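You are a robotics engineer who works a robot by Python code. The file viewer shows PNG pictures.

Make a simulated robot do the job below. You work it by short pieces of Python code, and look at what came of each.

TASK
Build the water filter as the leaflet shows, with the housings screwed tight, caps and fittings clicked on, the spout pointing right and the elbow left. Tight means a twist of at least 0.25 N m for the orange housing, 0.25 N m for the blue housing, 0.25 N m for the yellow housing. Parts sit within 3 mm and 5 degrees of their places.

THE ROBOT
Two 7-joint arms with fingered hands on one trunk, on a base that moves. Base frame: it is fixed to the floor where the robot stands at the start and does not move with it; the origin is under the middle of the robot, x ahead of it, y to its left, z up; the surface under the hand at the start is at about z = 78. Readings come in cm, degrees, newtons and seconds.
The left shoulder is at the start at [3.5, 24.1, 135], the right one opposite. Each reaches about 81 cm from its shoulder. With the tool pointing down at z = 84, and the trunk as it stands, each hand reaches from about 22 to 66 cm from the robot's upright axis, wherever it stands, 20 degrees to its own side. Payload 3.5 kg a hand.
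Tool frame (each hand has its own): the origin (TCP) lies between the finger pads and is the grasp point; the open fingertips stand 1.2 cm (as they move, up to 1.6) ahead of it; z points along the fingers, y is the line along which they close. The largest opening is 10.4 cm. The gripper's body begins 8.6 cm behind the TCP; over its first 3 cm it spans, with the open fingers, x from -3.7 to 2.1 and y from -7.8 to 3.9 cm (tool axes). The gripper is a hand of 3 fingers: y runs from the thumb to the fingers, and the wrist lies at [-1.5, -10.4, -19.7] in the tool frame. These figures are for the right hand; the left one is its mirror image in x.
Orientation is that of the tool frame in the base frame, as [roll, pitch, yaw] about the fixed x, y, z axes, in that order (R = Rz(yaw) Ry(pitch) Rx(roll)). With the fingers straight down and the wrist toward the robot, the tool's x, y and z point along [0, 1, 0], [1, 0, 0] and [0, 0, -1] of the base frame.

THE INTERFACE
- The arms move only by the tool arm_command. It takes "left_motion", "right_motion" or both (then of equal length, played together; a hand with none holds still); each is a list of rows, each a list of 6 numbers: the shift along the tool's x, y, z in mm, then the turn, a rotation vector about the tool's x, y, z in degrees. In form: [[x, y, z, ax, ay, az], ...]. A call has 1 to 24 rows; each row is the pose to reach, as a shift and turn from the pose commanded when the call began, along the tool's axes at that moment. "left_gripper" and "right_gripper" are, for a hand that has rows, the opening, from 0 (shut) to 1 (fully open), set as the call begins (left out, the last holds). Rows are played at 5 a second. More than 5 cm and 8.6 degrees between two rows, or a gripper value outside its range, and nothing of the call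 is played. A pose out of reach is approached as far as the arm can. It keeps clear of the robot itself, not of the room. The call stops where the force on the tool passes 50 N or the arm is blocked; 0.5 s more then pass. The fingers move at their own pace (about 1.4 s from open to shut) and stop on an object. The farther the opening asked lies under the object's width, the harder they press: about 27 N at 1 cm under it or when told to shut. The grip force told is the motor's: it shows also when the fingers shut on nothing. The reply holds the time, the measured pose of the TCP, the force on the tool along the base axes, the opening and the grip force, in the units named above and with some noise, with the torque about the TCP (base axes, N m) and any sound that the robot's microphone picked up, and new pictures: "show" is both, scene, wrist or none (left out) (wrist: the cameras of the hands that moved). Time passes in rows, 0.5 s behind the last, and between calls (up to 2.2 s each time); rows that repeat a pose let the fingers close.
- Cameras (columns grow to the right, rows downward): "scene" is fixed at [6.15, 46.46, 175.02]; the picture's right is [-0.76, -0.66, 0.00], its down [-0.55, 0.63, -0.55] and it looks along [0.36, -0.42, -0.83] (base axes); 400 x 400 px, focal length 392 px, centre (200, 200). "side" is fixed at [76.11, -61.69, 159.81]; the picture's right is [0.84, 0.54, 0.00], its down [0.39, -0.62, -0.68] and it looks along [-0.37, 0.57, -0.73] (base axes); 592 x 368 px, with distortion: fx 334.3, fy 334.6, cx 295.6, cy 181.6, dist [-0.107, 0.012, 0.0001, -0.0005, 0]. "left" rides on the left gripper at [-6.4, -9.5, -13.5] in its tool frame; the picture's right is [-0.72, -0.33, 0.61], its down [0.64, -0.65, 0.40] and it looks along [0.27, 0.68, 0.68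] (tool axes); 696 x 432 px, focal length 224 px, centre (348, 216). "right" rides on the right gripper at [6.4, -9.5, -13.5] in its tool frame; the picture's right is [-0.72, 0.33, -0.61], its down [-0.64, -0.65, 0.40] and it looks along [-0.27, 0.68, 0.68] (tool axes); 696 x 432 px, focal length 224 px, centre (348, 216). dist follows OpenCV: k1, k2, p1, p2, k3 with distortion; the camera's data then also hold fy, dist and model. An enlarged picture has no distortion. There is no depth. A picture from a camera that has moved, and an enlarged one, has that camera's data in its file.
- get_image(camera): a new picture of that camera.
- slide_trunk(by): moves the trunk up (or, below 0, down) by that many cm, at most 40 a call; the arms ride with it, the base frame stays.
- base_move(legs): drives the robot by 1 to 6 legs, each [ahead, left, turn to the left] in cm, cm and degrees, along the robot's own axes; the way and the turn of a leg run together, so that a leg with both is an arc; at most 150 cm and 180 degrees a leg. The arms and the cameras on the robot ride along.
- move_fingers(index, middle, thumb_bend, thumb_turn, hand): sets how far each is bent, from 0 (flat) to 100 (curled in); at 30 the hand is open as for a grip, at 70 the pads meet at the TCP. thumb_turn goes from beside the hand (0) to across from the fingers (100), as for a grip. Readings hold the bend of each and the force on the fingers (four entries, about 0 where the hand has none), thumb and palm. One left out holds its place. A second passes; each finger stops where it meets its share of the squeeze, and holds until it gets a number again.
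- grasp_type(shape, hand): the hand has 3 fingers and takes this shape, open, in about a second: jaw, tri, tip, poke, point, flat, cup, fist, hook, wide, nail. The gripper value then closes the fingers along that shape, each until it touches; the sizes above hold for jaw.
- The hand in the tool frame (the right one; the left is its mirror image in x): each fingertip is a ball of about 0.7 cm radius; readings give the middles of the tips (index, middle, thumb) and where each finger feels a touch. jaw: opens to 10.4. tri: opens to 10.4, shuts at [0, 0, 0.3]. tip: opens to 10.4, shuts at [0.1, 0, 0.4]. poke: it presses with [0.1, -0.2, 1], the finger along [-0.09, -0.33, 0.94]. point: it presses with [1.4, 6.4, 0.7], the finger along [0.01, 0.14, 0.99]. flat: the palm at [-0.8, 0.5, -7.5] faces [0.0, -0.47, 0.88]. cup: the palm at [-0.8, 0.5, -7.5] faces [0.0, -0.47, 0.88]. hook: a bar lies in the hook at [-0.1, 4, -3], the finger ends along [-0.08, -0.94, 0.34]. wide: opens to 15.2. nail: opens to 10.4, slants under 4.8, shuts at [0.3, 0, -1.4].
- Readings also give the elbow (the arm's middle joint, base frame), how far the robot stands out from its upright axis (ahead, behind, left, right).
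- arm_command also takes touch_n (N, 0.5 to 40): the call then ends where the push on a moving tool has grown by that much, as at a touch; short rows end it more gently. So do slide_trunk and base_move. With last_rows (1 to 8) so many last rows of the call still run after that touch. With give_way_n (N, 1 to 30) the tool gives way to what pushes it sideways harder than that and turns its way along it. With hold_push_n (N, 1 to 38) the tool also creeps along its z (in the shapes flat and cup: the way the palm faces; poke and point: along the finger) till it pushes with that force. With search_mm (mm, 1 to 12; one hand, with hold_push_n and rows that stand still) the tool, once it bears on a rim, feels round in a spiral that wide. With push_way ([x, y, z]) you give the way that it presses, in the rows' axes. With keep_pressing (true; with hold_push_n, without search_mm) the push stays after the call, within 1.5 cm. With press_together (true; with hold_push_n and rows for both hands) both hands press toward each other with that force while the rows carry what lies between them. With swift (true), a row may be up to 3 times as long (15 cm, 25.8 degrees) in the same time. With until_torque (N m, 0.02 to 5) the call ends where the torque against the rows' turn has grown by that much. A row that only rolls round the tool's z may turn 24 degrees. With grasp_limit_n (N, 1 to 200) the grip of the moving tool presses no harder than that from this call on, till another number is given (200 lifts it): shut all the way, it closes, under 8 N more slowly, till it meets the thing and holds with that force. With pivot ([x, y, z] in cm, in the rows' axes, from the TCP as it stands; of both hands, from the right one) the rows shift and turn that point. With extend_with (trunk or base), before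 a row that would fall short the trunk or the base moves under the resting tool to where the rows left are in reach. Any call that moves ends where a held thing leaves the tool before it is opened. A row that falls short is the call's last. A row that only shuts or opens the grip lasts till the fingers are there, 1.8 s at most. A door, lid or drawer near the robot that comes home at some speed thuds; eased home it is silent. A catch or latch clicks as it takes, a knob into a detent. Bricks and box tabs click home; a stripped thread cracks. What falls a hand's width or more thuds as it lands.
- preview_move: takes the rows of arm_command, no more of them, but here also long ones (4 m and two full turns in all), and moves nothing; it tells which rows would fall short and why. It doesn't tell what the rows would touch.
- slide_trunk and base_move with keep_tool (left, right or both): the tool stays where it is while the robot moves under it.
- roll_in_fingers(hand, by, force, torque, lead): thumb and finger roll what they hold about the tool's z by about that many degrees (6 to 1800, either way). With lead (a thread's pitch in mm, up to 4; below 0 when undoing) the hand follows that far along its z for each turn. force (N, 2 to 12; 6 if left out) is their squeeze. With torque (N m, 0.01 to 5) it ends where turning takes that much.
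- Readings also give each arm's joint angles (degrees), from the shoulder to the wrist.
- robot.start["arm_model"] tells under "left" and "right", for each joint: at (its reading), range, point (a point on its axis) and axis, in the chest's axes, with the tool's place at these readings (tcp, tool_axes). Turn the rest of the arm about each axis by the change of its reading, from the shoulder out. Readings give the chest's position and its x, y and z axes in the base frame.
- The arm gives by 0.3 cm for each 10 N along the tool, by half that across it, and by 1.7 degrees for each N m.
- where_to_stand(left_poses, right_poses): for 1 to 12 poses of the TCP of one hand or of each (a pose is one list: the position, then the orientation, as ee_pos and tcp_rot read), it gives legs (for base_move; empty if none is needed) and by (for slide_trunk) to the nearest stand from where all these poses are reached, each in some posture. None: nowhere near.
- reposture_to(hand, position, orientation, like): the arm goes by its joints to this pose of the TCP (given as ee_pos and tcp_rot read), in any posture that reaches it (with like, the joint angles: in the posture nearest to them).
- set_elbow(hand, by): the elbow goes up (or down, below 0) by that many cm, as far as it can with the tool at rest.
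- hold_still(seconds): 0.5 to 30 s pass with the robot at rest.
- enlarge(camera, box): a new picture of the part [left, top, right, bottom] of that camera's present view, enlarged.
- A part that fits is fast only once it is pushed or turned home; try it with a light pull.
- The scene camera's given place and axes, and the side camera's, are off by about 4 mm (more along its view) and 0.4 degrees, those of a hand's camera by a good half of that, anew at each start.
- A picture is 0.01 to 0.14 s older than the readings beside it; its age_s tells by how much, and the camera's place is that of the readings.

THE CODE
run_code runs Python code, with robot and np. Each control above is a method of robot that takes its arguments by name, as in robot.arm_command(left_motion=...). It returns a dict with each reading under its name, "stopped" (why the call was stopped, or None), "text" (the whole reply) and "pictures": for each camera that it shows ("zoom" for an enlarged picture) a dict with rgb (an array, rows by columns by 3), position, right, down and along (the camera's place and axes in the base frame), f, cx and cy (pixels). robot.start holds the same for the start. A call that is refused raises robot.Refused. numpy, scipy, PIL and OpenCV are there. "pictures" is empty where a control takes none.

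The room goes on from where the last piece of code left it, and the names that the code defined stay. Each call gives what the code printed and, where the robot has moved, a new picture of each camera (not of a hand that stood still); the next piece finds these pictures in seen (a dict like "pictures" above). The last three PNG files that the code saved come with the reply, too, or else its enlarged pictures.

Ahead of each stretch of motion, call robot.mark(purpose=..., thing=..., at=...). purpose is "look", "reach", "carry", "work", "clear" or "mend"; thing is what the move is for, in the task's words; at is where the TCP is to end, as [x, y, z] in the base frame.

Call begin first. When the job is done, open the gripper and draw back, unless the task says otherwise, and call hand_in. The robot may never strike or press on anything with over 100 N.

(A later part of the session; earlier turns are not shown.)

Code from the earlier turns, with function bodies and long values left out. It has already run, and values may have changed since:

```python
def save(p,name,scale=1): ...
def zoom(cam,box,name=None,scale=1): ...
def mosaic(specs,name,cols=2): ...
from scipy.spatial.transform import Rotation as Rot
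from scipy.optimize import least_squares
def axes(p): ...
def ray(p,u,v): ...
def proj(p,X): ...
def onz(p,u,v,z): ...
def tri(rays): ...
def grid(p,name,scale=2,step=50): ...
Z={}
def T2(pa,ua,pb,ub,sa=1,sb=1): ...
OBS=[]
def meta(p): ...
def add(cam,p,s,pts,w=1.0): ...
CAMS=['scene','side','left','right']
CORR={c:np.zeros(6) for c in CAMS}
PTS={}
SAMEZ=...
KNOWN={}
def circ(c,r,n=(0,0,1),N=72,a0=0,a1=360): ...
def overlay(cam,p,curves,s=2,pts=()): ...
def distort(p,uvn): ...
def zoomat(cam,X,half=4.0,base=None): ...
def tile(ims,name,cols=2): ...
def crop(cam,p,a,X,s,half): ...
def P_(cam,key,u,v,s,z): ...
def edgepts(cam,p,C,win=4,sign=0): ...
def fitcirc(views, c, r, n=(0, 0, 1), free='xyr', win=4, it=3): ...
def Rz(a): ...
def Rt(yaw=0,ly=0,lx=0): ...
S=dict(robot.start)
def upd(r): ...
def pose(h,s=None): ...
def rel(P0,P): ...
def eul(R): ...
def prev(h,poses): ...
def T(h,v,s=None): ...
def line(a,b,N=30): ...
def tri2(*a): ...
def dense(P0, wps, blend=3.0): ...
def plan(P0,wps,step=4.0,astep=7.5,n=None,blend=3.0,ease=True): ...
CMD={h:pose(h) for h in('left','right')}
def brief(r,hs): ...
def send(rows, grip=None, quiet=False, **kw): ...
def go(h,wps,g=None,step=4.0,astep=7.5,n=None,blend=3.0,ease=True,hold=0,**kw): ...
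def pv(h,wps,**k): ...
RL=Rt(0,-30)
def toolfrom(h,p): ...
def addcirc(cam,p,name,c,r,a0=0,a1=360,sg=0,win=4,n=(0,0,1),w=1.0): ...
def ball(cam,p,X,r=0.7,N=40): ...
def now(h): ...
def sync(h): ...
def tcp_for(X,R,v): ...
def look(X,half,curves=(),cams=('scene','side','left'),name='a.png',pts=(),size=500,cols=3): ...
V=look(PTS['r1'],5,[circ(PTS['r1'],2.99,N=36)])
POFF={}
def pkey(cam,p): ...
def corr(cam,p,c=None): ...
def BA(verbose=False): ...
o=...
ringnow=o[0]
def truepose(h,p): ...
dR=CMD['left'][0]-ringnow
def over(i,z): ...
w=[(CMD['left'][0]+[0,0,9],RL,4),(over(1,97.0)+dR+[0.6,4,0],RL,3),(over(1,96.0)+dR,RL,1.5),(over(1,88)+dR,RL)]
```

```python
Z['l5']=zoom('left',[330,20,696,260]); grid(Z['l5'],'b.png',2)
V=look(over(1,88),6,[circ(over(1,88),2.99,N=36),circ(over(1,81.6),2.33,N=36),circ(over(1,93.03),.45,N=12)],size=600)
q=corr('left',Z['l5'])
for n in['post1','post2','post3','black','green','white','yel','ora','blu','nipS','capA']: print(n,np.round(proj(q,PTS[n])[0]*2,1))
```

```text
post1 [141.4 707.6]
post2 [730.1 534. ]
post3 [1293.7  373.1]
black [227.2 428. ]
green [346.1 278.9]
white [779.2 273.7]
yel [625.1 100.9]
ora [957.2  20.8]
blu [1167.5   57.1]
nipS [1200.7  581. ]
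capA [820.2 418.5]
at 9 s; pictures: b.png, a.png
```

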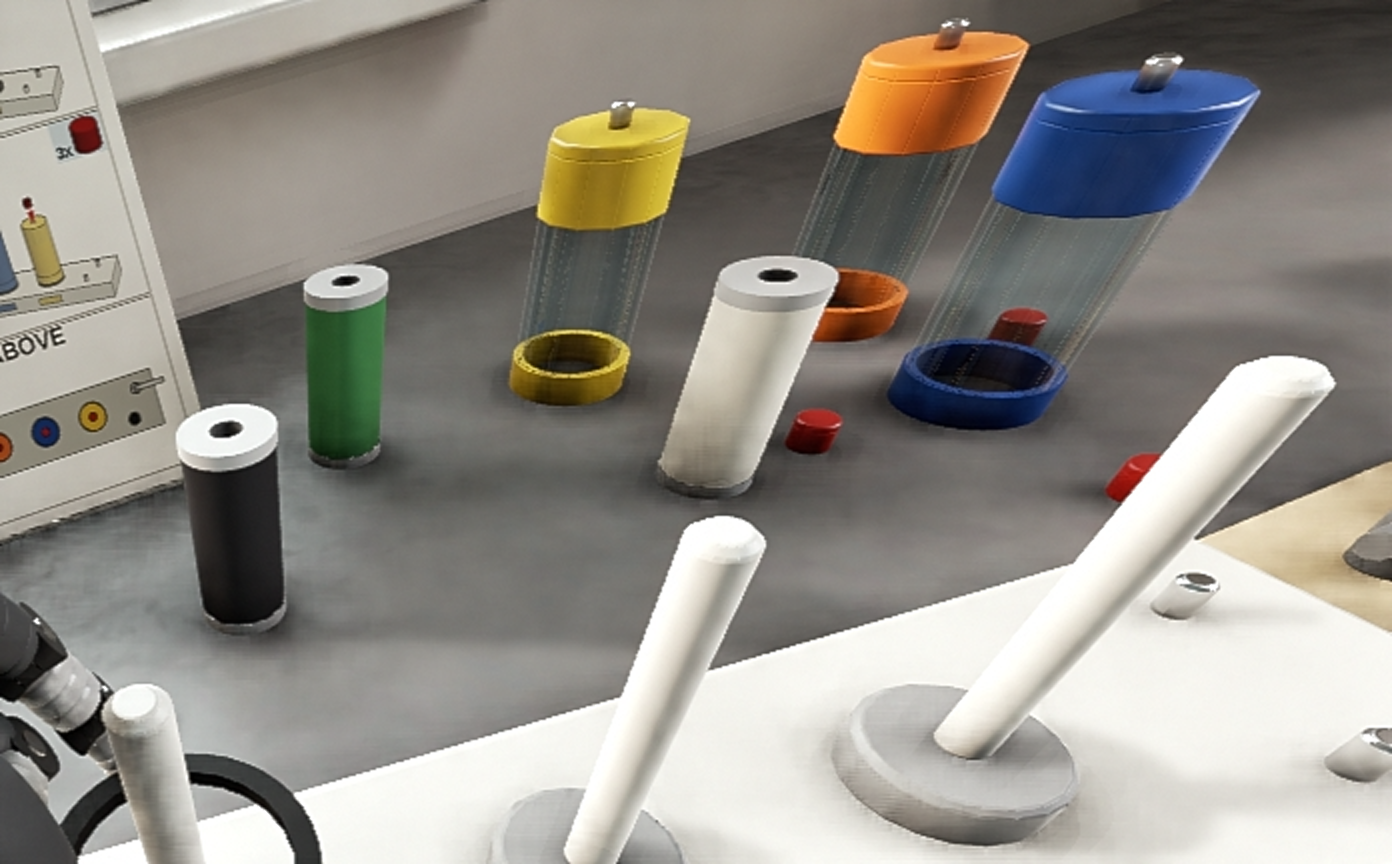

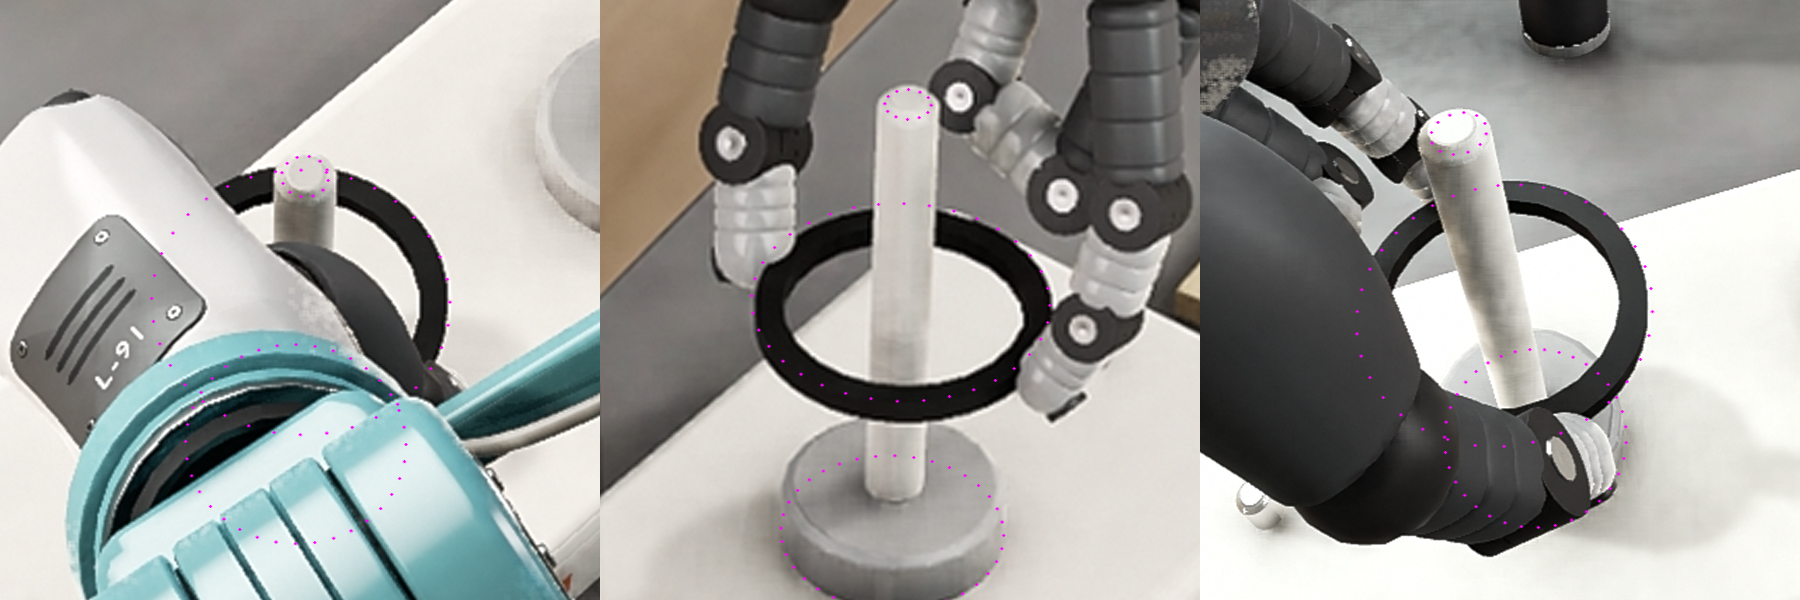

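```python
add('left',Z['l5'],2,dict(post1=(137,702),post2=(726,532),black=(226,429),green=(346,280),white=(778,275),yel=(624,103),ora=(956,21),blu=(1166,58),nipS=(1196,581),capA=(819,417)))
BA()
def fitring(V,c,cams=('left','scene','side'),free='xyz'):
    arcs={'left':(-110,20),'scene':(-120,-20),'side':(50,170)}
    return fitcirc([(cam,V[cam],*arcs[cam],1) for cam in cams],c,2.99,free=free,win=5)
o=fitring(V,over(1,88)); print(o,over(1,88)); print(fitring(V,o[0],free='xyzab'))
d=over(1,0)-o[0]; base=CMD['left'][0]+d   # tcp for ring top at z=0
go('left',[(base+[0,0,84.0],RL)],step=2.0,quiet=True)
r=go('left',[(base+[0,0,82.6],RL)],step=0.5,ease=False,touch_n=3)
```

```text
rms 0.02620538488771635 worst [('scene', 'fb2', np.float64(0.12)), ('side', 'fb2', np.float64(0.1)), ('right', 'capC', np.float64(0.09)), ('side', 'fb3', np.float64(0.06))]
(array([35.052,  9.882, 87.979]), np.float64(2.99), array([0., 0., 1.]), np.float64(0.013806132612704136), 221) [34.973  9.944 88.   ]
(array([35.128,  9.82 , 87.95 ]), np.float64(2.99), array([ 0.03 , -0.034,  0.999]), np.float64(0.010759423769236776), 199)
t 11.5 stopped: stopped in row 3 (left hand): the force on the tool changed by as much as was asked; the commanded pose now lies on the row's line, as far along as the tool got
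  left pos [35.03, 10.35, 82.84] rot [-180.0, 30.1, 90.1] F [-0.4, 0.1, 0.3] M [0.01, 0.0, -0.02] open 5.43 grip 7.9 ff [7.2, 0.0, 0.0, 0.0, 7.5, 0.1] tips [[0.0, 3.48, 0.32], [0.83, -0.24, -5.89], [-0.14, -3.61, 0.33]]
   | left_touch: [[-0.01, 2.99, 0.38], -, [-0.1, -3.17, 0.44]]
   | left joints allow a turn about the tool's z of: [20.0, -20.0]
   | stopped in row 3 (left hand): the force on the tool changed by as much as was asked; the commanded pose now lies on the row's line, as far along as the tool got
at 11 s; pictures: scene, left, side
```

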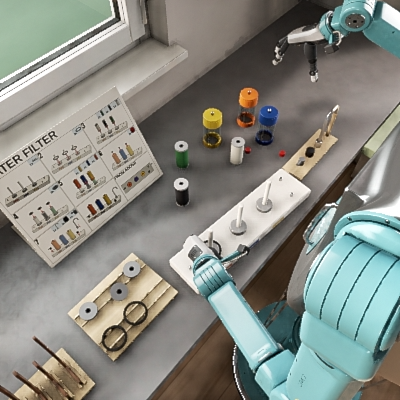

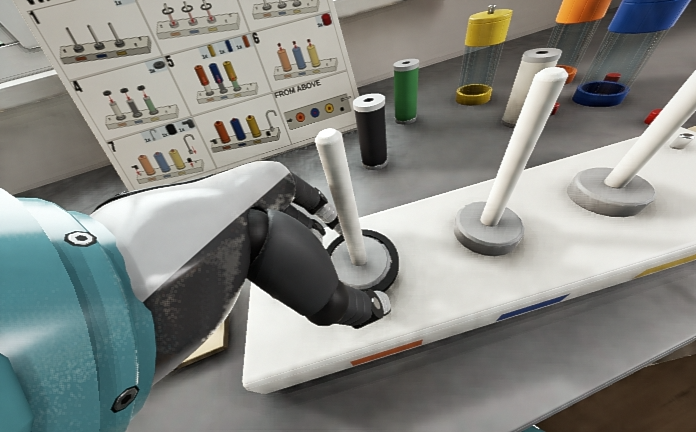

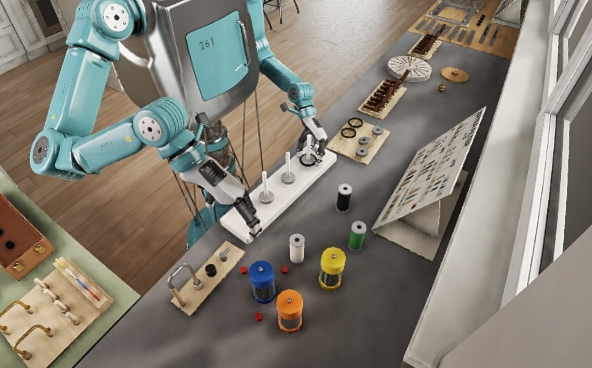

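```python
print(base+[0,0,82.6],CMD['left'][0],now('left')[0])
V=look(over(1,82.6),5,[circ(over(1,82.6),2.99,N=36)],size=600)
print(fitring(V,over(1,82.7),('left','side')))
```

```text
[35.014 10.191 82.734] [35.03 10.35 82.84] [35.132 10.249 82.841]
(array([35.03 ,  9.94 , 82.812]), np.float64(2.99), array([0., 0., 1.]), np.float64(0.009387305921726652), 146)
at 11 s; pictures: a.png
```

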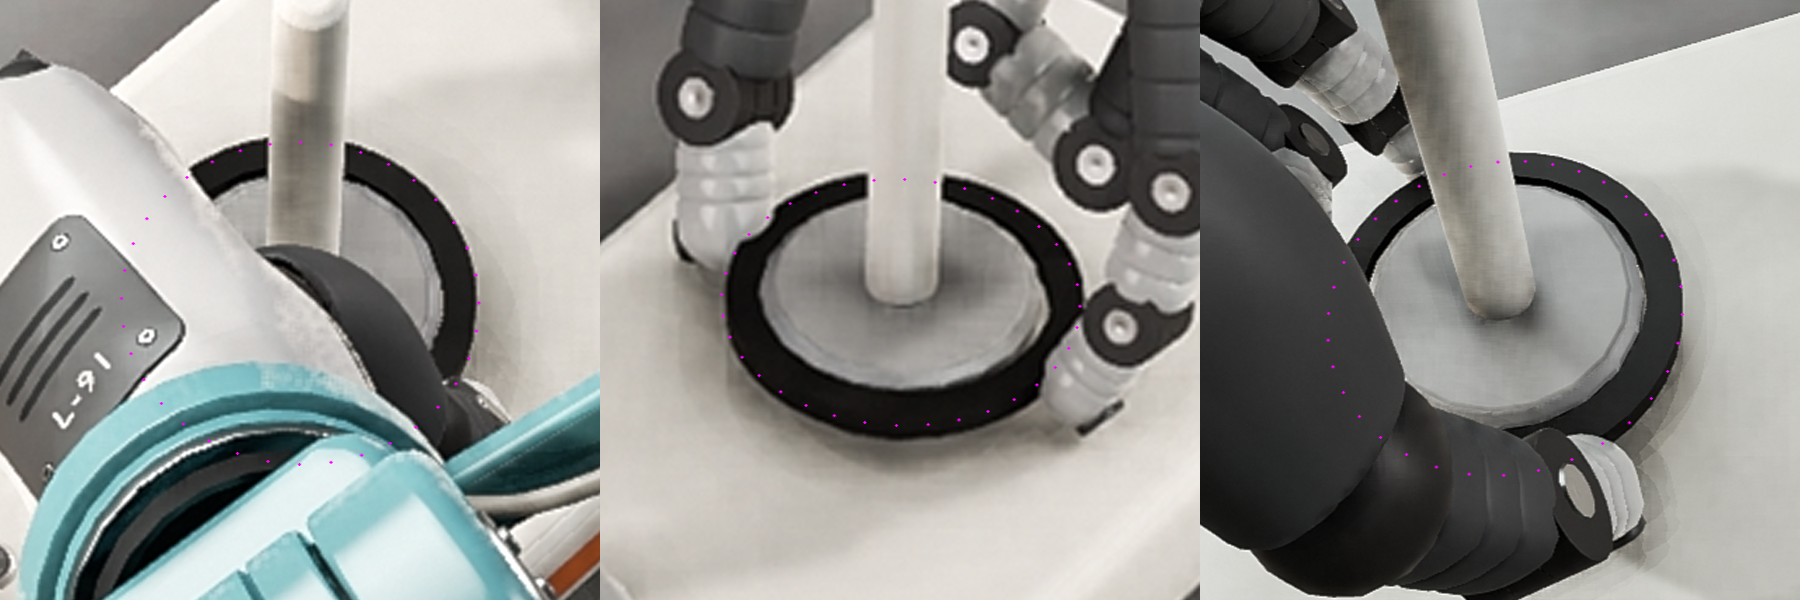

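```python
def send(rows,grip=None,quiet=False,**kw):
    args={}; C0=dict(CMD)
    for h,ps in rows.items():
        args[h+'_motion']=[[float(x) for x in rel(CMD[h],P)] for P in ps]
    for h,g in (grip or {}).items(): args[h+'_gripper']=float(g)
    r=upd(robot.arm_command(**args,**kw))
    for h,ps in rows.items():
        if any(k in kw for k in('give_way_n','search_mm')):
            CMD[h]=((pose(h)[0]+now(h)[0])/2,pose(h)[1])
        elif 'hold_push_n' in kw and not r['stopped']:
            m=(pose(h)[0]+now(h)[0])/2; z=ps[-1][1][:,2] if 'push_way' not in kw else C0[h][1]@np.array(kw['push_way'],float)
            CMD[h]=(np.array(ps[-1][0],float)+z*((m-ps[-1][0])@z),ps[-1][1])
        elif r['stopped']:
            m=(pose(h)[0]+now(h)[0])/2; X,Q=dense(C0[h],ps,0)
            cost=np.linalg.norm(X-m,axis=1)**2+((Q.inv()*Rot.from_matrix(pose(h)[1])).magnitude()*20)**2
            i=np.argmin(cost); CMD[h]=(X[i],Q[i].as_matrix())
            if 'hold_push_n' in kw:
                z=CMD[h][1][:,2]; CMD[h]=(X[i]+z*((m-X[i])@z),CMD[h][1])
            if np.linalg.norm(CMD[h][0]-m)>0.6: print('!! off the path',CMD[h][0],m); CMD[h]=(m,pose(h)[1])
        else: CMD[h]=(np.array(ps[-1][0],float),ps[-1][1])
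    if not quiet or r['stopped']: brief(r,rows.keys())
    return r
def grip(h,g,rows=2,**kw): return send({h:[CMD[h]]*rows},{h:g},**kw)
CMD['left']=(base+[0,0,82.75],RL)
robot.mark(purpose='clear',thing='first seal ring',at=list(map(float,CMD['left'][0])))
grip('left',0.74,1,quiet=True)
dG=np.array([0.13,0.19,0.17])
G=PTS['r2']+dG
robot.mark(purpose='reach',thing='second seal ring',at=list(map(float,G)))
c=CMD['left'][0]
go('left',[(c+[0,1.5,3.5],RL,2),(c+[1,9,5],RL,4),(G+[0,0,6],RL,3),(G,RL)])
V=look(PTS['r2'],5,[circ(PTS['r2'],2.99,N=36)],size=600)
V2=look(over(1,82),5,[circ(over(1,82.05),2.99,N=36)],size=600,cams=('scene','side'),name='b.png')
```

```text
t 15.3 stopped: None
  left pos [38.88, 34.2, 79.99] rot [179.9, 30.3, 90.0] F [0.3, -0.2, -0.1] M [-0.01, -0.01, -0.01] open 7.79 grip 0.0 ff [0.0, 0.0, 0.0, 0.0, 0.1, 0.0] tips [[-0.02, 4.47, 0.35], [0.89, -0.39, -4.69], [0.02, -4.74, 0.33]]
   | left joints allow a turn about the tool's z of: [40.0, 0.0]
at 15 s; pictures: scene, left, side, a.png, b.png
```

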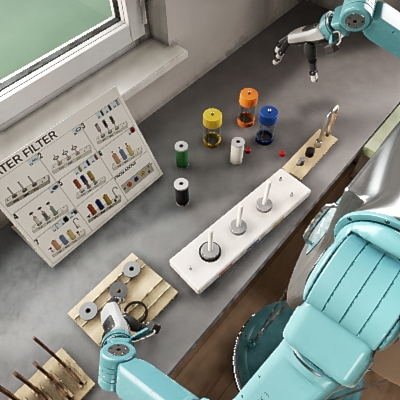

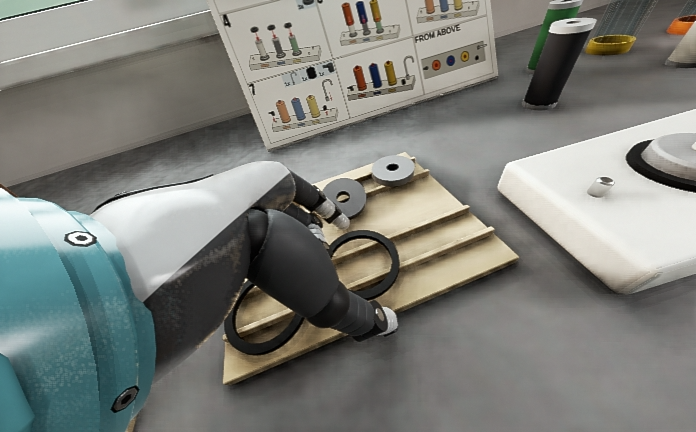

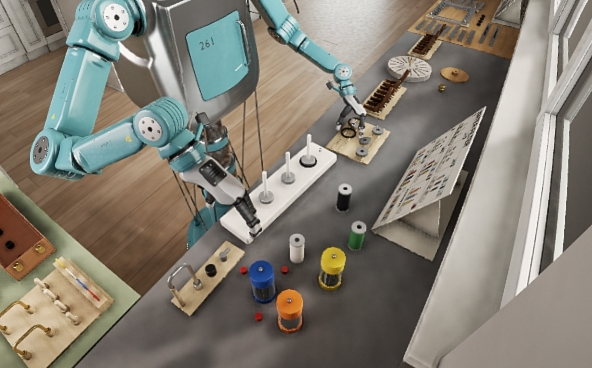

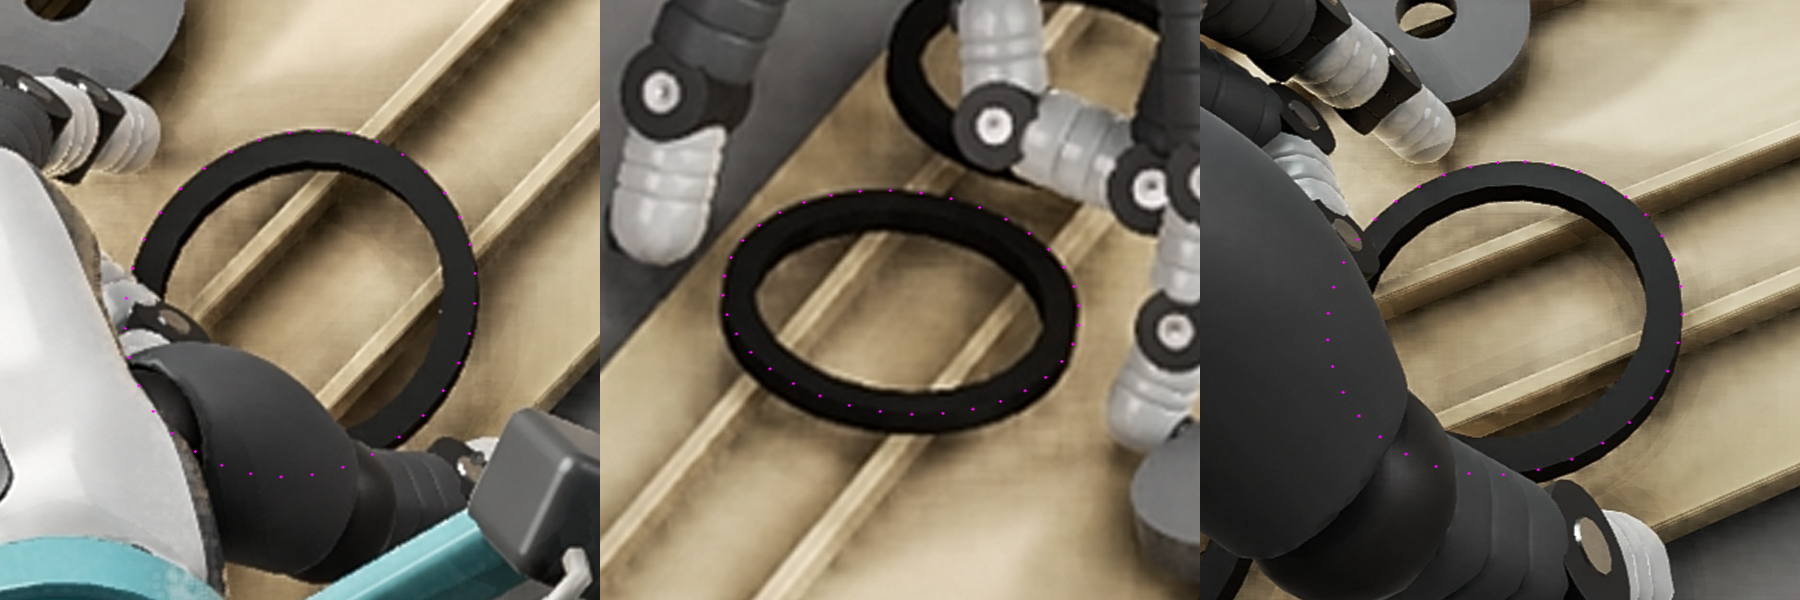

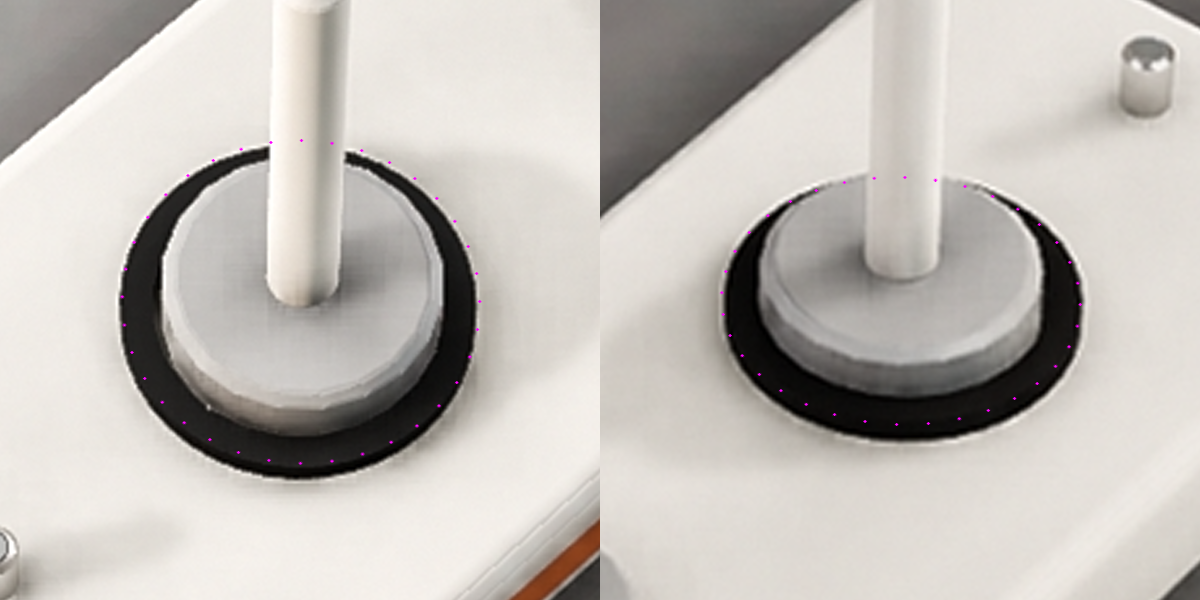

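```python
r=grip('left',0.0,2,grasp_limit_n=8)
V={c:zoomat(c,PTS['r2'],5) for c in('left','scene','side')}
o=fitring(V,PTS['r2']); print(o); dR=CMD['left'][0]-o[0]; print(dR)
assert 5.2<S['left_opening']<5.7 and np.linalg.norm(dR-dG)<0.4
def ringpath(i): return [(CMD['left'][0]+[0,0,9],RL,4),(over(1,97.3)+dR+[0.9,7,0],RL,4),(over(i,97.0)+dR+[0.2,2,0],RL,1.5),(over(i,95.2)+dR,RL,1.0),(over(i,84.2)+dR,RL)]
w=ringpath(2); pv('left',w)
robot.mark(purpose='carry',thing='second seal ring',at=list(map(float,over(2,82.8))))
go('left',w)
V=look(over(2,84.2),5,[circ(over(2,84.2),2.99,N=36),circ(over(2,81.6),2.33,N=36),circ(over(2,82.8),.57,N=12)],size=600)
print(fitring(V,over(2,84.2)),fitring(V,over(2,84.2),('scene','side')),over(2,84.2))
```

```text
t 17.1 stopped: None
  left pos [38.61, 34.13, 80.02] rot [-179.9, 30.2, 90.1] F [-2.2, 1.0, 0.6] M [0.0, 0.04, 0.0] open 5.49 grip 7.7 ff [6.3, 0.1, 0.0, 0.0, 7.7, 0.0] tips [[-0.14, 3.31, 0.41], [0.96, -0.4, -5.09], [-0.01, -3.73, 0.34]]
   | left_mean force: [-0.48, 0.16, 0.01]
   | left_touch: [[0.08, 2.9, 0.42], -, [0.13, -3.37, 0.46]]
   | right_mean force: [-0.02, 0.15, 0.14]
   | left joints allow a turn about the tool's z of: [40.0, 0.0]
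(array([38.538, 33.821, 79.944]), np.float64(2.99), array([0., 0., 1.]), np.float64(0.006817834596995809), 222)
[0.304 0.206 0.118]
16 rows: every row is in reach
left fingertips at the last pose, as now bent (base frame): [[37.4, -0.5, 83.9], [33.7, 3.1, 88.2], [30.4, -0.3, 84.0]]
t 20.7 stopped: None
  left pos [34.19, -0.24, 84.29] rot [180.0, 30.2, 90.0] F [0.2, 0.8, -0.8] M [-0.01, 0.05, -0.02] open 5.38 grip 8.4 ff [7.3, 0.0, 0.1, 0.0, 7.4, 0.0] tips [[0.04, 3.35, 0.31], [0.9, -0.34, -5.85], [0.04, -3.68, 0.31]]
   | left_touch: [[0.17, 2.84, 0.47], -, [-0.12, -3.17, 0.29]]
   | left joints allow a turn about the tool's z of: [330.0, -20.0]
(array([34.064, -0.496, 84.285]), np.float64(2.99), array([0., 0., 1.]), np.float64(0.005644608404317797), 169) (array([34.063, -0.495, 84.284]), np.float64(2.99), array([0., 0., 1.]), np.float64(0.0047118532538714675), 141) [33.898 -0.484 84.2  ]
at 21 s; pictures: scene, left, side, a.png
```

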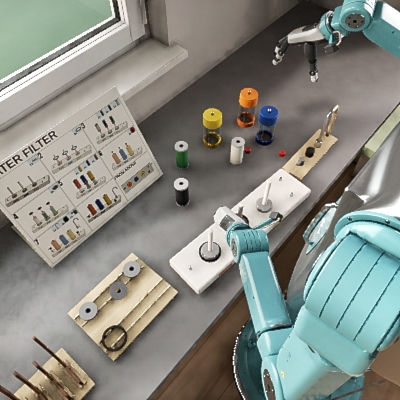

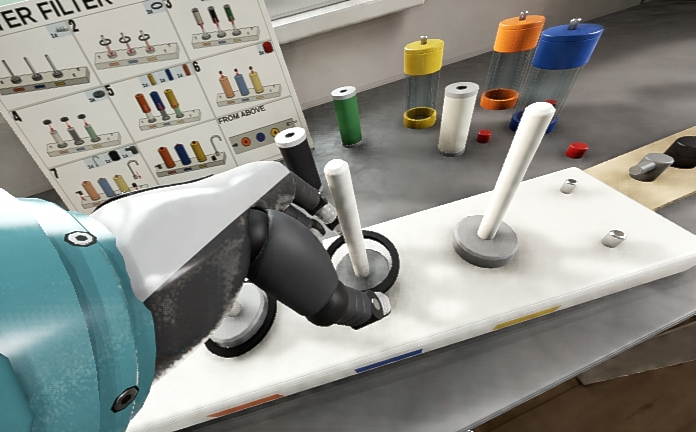

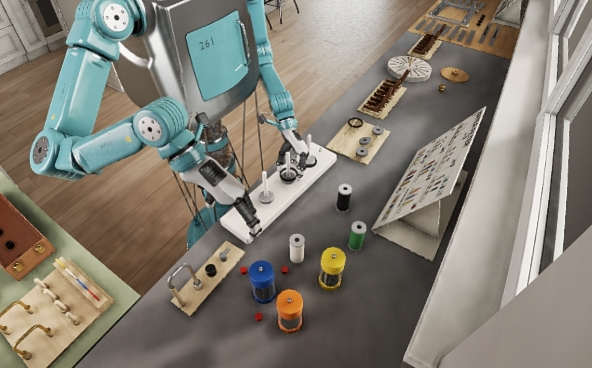

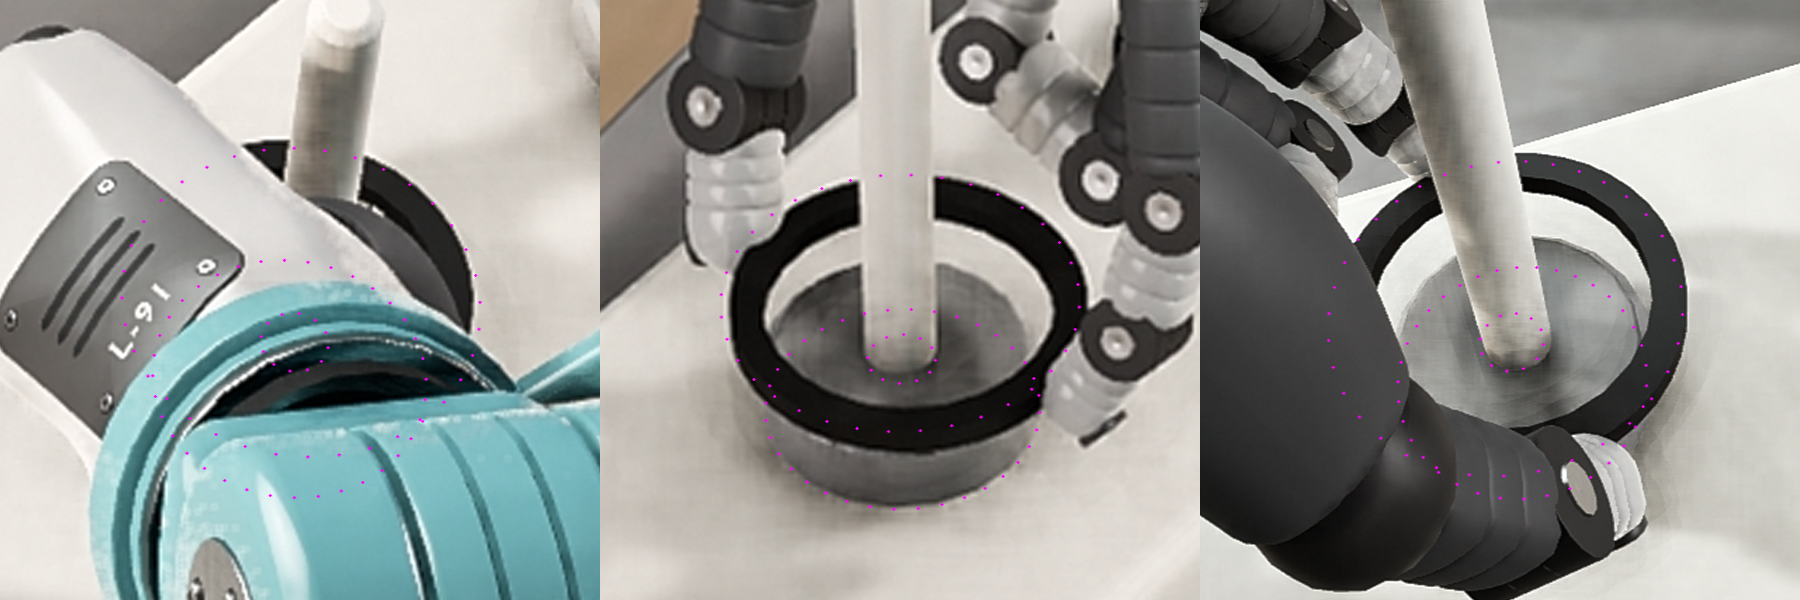

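```python
Z['l6']=zoom('left',[420,90,696,280]); grid(Z['l6'],'b.png',2)
o=fitring(V,over(2,84.2)); base=CMD['left'][0]+over(2,0)-o[0]+[-0.02,0,0]
r=send({'left':[(base+[0,0,z],RL) for z in(83.8,83.25,82.7)]},touch_n=3)
V=look(over(2,82.7),5,[circ(over(2,82.7),2.99,N=36)],size=600)
o=fitring(V,over(2,82.7),('left','side')); print(o)
```

```text
t 22.2 stopped: stopped in row 3 (left hand): the force on the tool changed by as much as was asked; the commanded pose now lies on the row's line, as far along as the tool got
  left pos [33.98, -0.13, 82.85] rot [-179.9, 30.2, 90.2] F [-1.0, -0.3, 0.3] M [0.01, 0.05, 0.0] open 5.37 grip 8.2 ff [7.4, 0.0, 0.1, 0.0, 8.6, 0.1] tips [[0.04, 3.35, 0.31], [0.9, -0.34, -5.85], [0.04, -3.68, 0.31]]
   | left_touch: [[0.16, 2.88, 0.48], -, [0.01, -3.19, 0.51]]
   | left joints allow a turn about the tool's z of: [330.0, -20.0]
   | stopped in row 3 (left hand): the force on the tool changed by as much as was asked; the commanded pose now lies on the row's line, as far along as the tool got
(array([33.86 , -0.47 , 82.814]), np.float64(2.99), array([0., 0., 1.]), np.float64(0.00659404738591407), 114)
at 22 s; pictures: scene, left, side, b.png, a.png
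```

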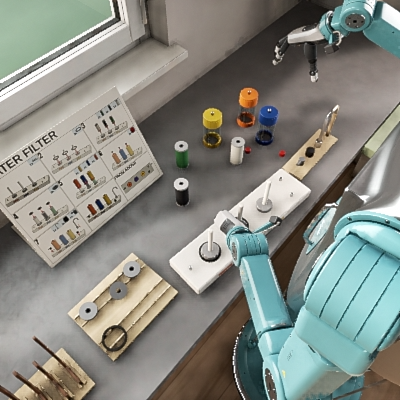

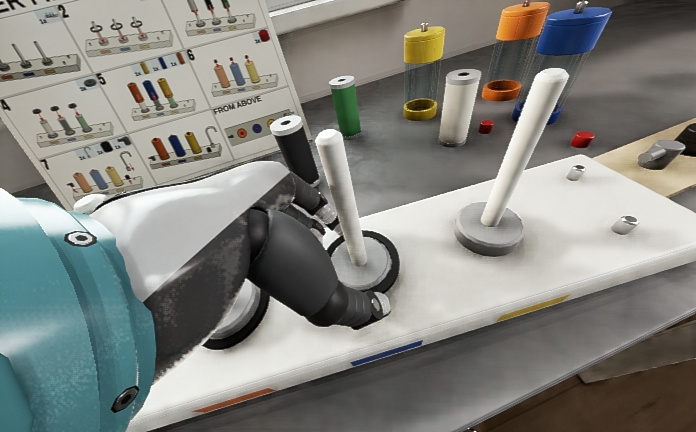

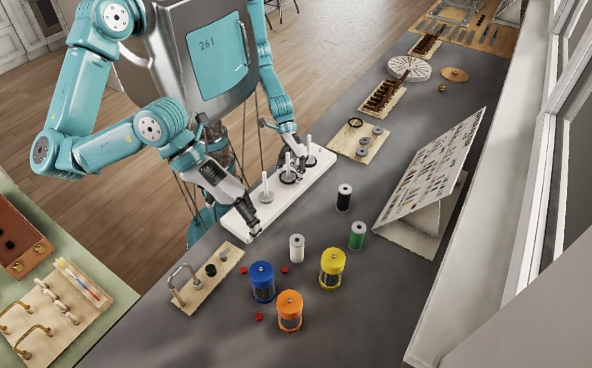

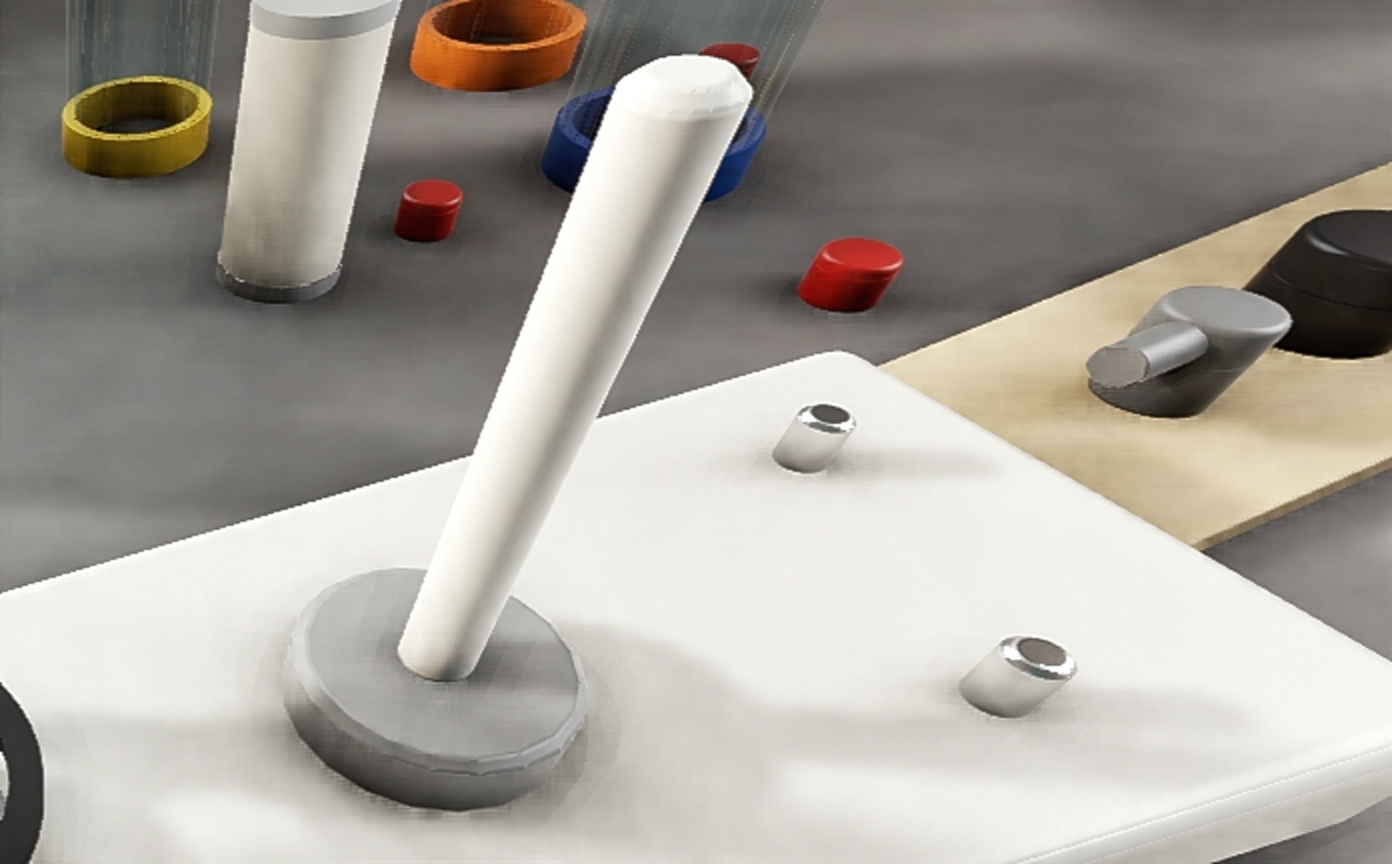

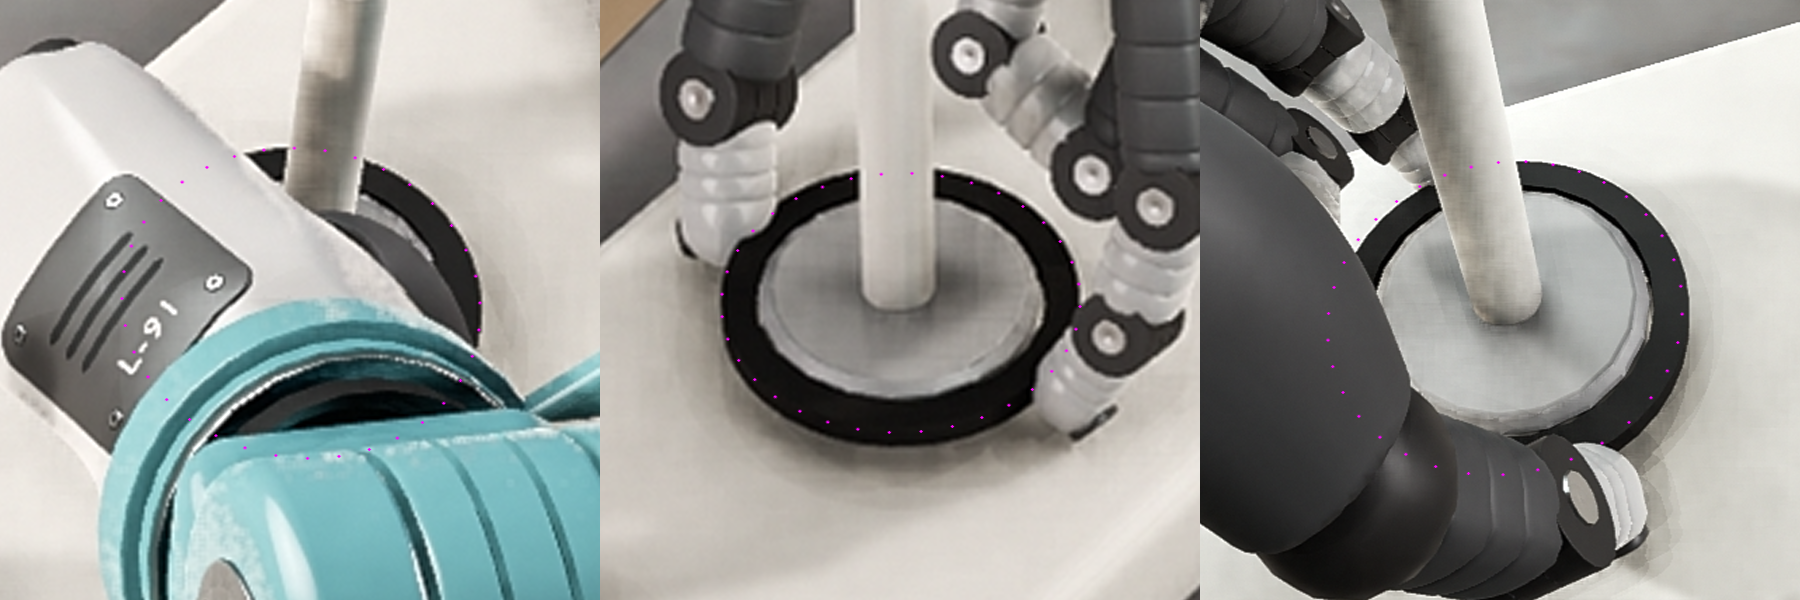

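```python
add('left',Z['l6'],2,dict(nipS=(829,412),nipK=(1041,652),capA=(432,192),capB=(861,254),elb=(1226,310),post3=(689,74)))
robot.mark(purpose='clear',thing='second seal ring',at=list(map(float,CMD['left'][0])))
grip('left',0.74,1,quiet=True)
dG=np.array([0.10,0.19,0.17])
G=PTS['r3']+dG
robot.mark(purpose='reach',thing='third seal ring',at=list(map(float,G)))
c=CMD['left'][0]
w=[(np.array([c[0],c[1]+.5,96.5]),RL,3),(np.array([36,16,96.5]),RL,5),(G+[0,0,7],RL,4),(G,RL)]
go('left',w)
BA()
V=look(PTS['r3'],5,[circ(PTS['r3'],2.99,N=36)],size=600)
V2=look(over(2,82),5,[circ(over(2,82.05),2.99,N=36)],size=400,cams=('scene','side'),name='b.png')
```

```text
t 27.6 stopped: None
  left pos [38.07, 41.51, 80.04] rot [179.8, 30.2, 90.0] F [0.2, 0.0, -0.7] M [0.03, 0.01, -0.02] open 7.74 grip 0.1 ff [0.0, 0.0, 0.0, 0.0, 0.0, 0.1] tips [[-0.07, 4.67, 0.44], [0.92, -0.38, -4.69], [0.03, -4.52, 0.38]]
   | left joints allow a turn about the tool's z of: [20.0, -10.0]
rms 0.026009631498042595 worst [('scene', 'fb2', np.float64(0.12)), ('side', 'fb2', np.float64(0.1)), ('right', 'capC', np.float64(0.09)), ('side', 'fb3', np.float64(0.06))]
at 28 s; pictures: scene, left, side, a.png, b.png
```

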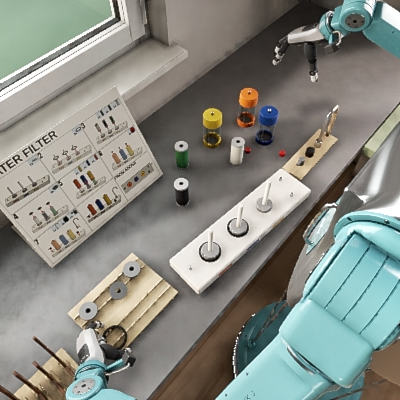

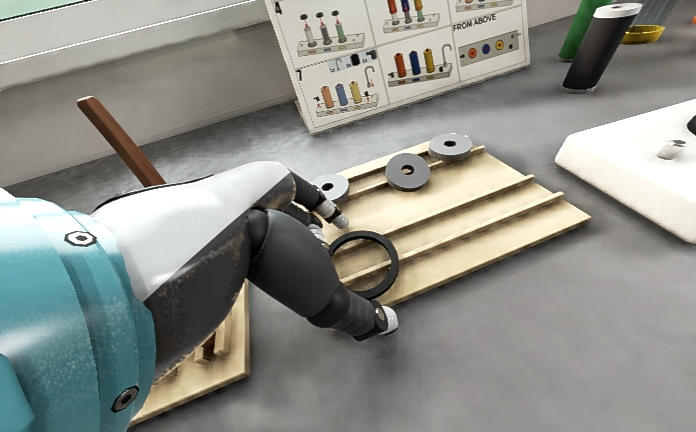

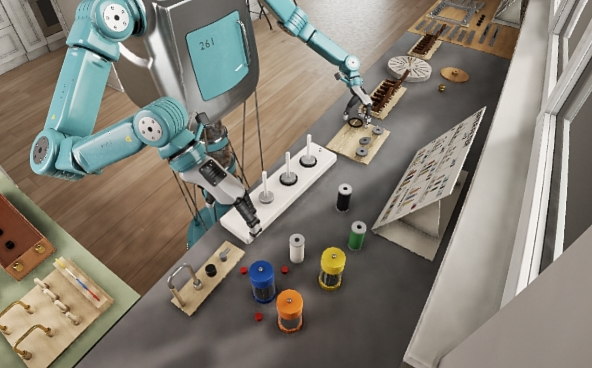

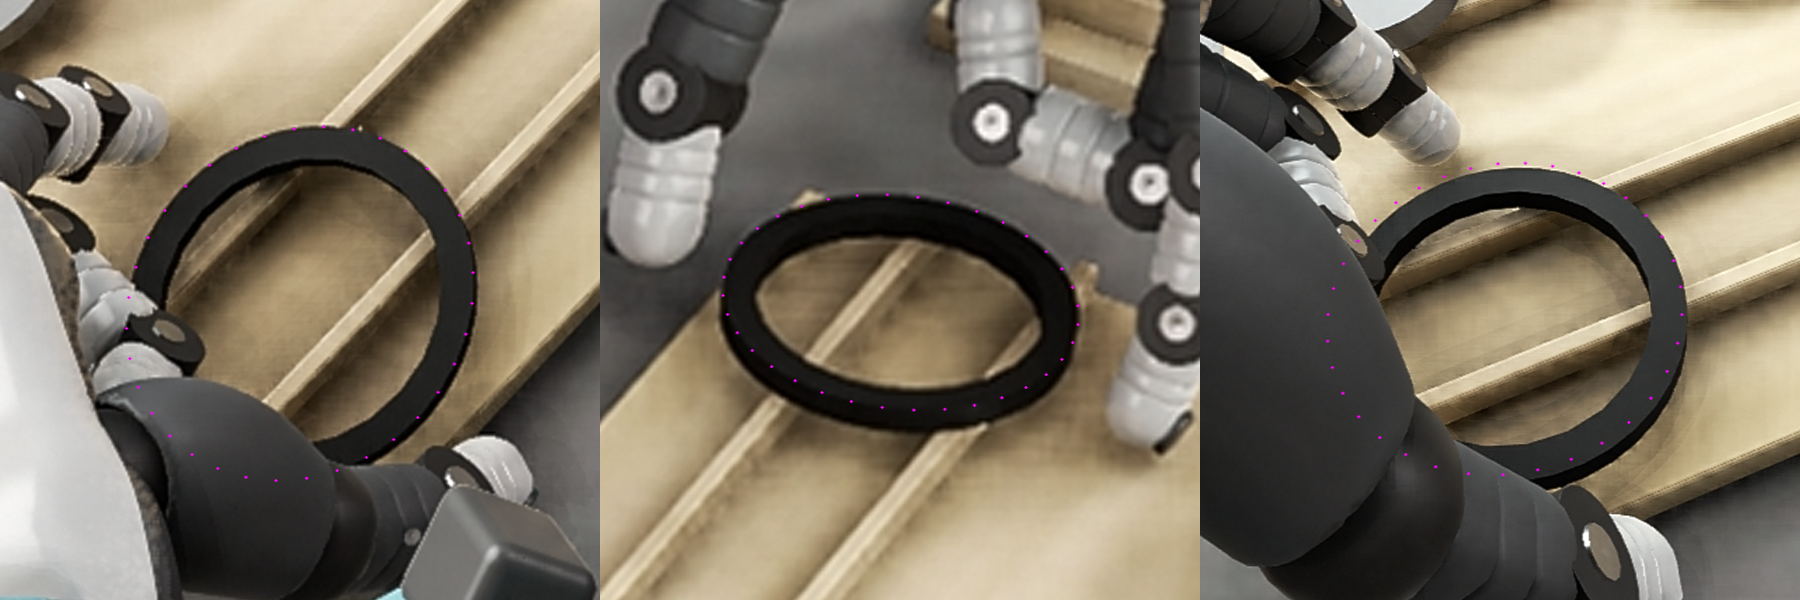

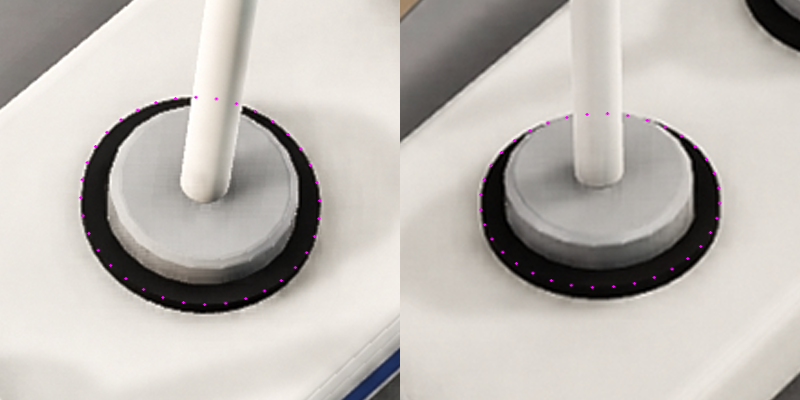

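```python
def pvok(h,wps,**k):
    ps=plan(CMD[h],wps,**k); t=robot.preview_move(**{h+'_motion':[[float(x) for x in rel(CMD[h],P)] for P in ps]})['text']
    ok=t.startswith('every row')
    if not ok: print(len(ps),'rows:',t)
    return ok
r=grip('left',0.0,2,grasp_limit_n=8)
V={c:zoomat(c,PTS['r3'],5) for c in('left','scene','side')}
o=fitring(V,PTS['r3'],('scene','side')); print(o); dR=CMD['left'][0]-o[0]; print(dR)
assert 5.2<S['left_opening']<5.7 and np.linalg.norm(dR-dG)<0.4
dR=np.array([0.13,0.22,0.05])
w=ringpath(3)
if pvok('left',w):
    robot.mark(purpose='carry',thing='third seal ring',at=list(map(float,over(3,82.8))))
    go('left',w)
    V=look(over(3,84.2),5,[circ(over(3,84.2),2.99,N=36),circ(over(3,81.6),2.33,N=36),circ(over(3,82.95),.57,N=12)],size=600)
    print(fitring(V,over(3,84.2)),fitring(V,over(3,84.2),('scene','side')),over(3,84.2))
```

```text
t 29.5 stopped: None
  left pos [38.05, 41.5, 80.03] rot [179.9, 30.1, 90.1] F [0.2, 0.6, 0.1] M [-0.01, -0.05, -0.05] open 5.39 grip 7.7 ff [7.4, 0.0, 0.0, 0.0, 6.9, 0.1] tips [[0.02, 3.33, 0.44], [0.96, -0.44, -5.25], [-0.07, -3.66, 0.35]]
   | left_mean force: [-0.15, 0.01, 0.22]
   | left_touch: [[0.12, 2.91, 0.42], -, [-0.12, -3.03, 0.31]]
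   | right_mean force: [-0.15, -0.28, 0.0]
   | left joints allow a turn about the tool's z of: [20.0, -10.0]
(array([38.047, 41.312, 79.928]), np.float64(2.99), array([0., 0., 1.]), np.float64(0.0061630590716004185), 175)
[0.168 0.138 0.131]
t 34.0 stopped: None
  left pos [32.81, -10.67, 84.29] rot [179.9, 30.2, 90.1] F [0.3, -0.7, 0.0] M [0.04, -0.02, 0.0] open 5.39 grip 8.3 ff [7.3, 0.1, 0.0, 0.1, 7.3, 0.0] tips [[-0.08, 3.31, 0.43], [0.92, -0.27, -5.8], [-0.07, -3.66, 0.35]]
   | left_touch: [[0.02, 2.92, 0.44], -, [0.01, -3.08, 0.42]]
   | left joints allow a turn about the tool's z of: [340.0, 0.0]
(array([ 32.698, -10.837,  84.24 ]), np.float64(2.99), array([0., 0., 1.]), np.float64(0.008580370640081547), 188) (array([ 32.77 , -10.913,  84.351]), np.float64(2.99), array([0., 0., 1.]), np.float64(0.010344141934576001), 103) [ 32.743 -10.894  84.2  ]
at 34 s; pictures: scene, left, side, a.png
```

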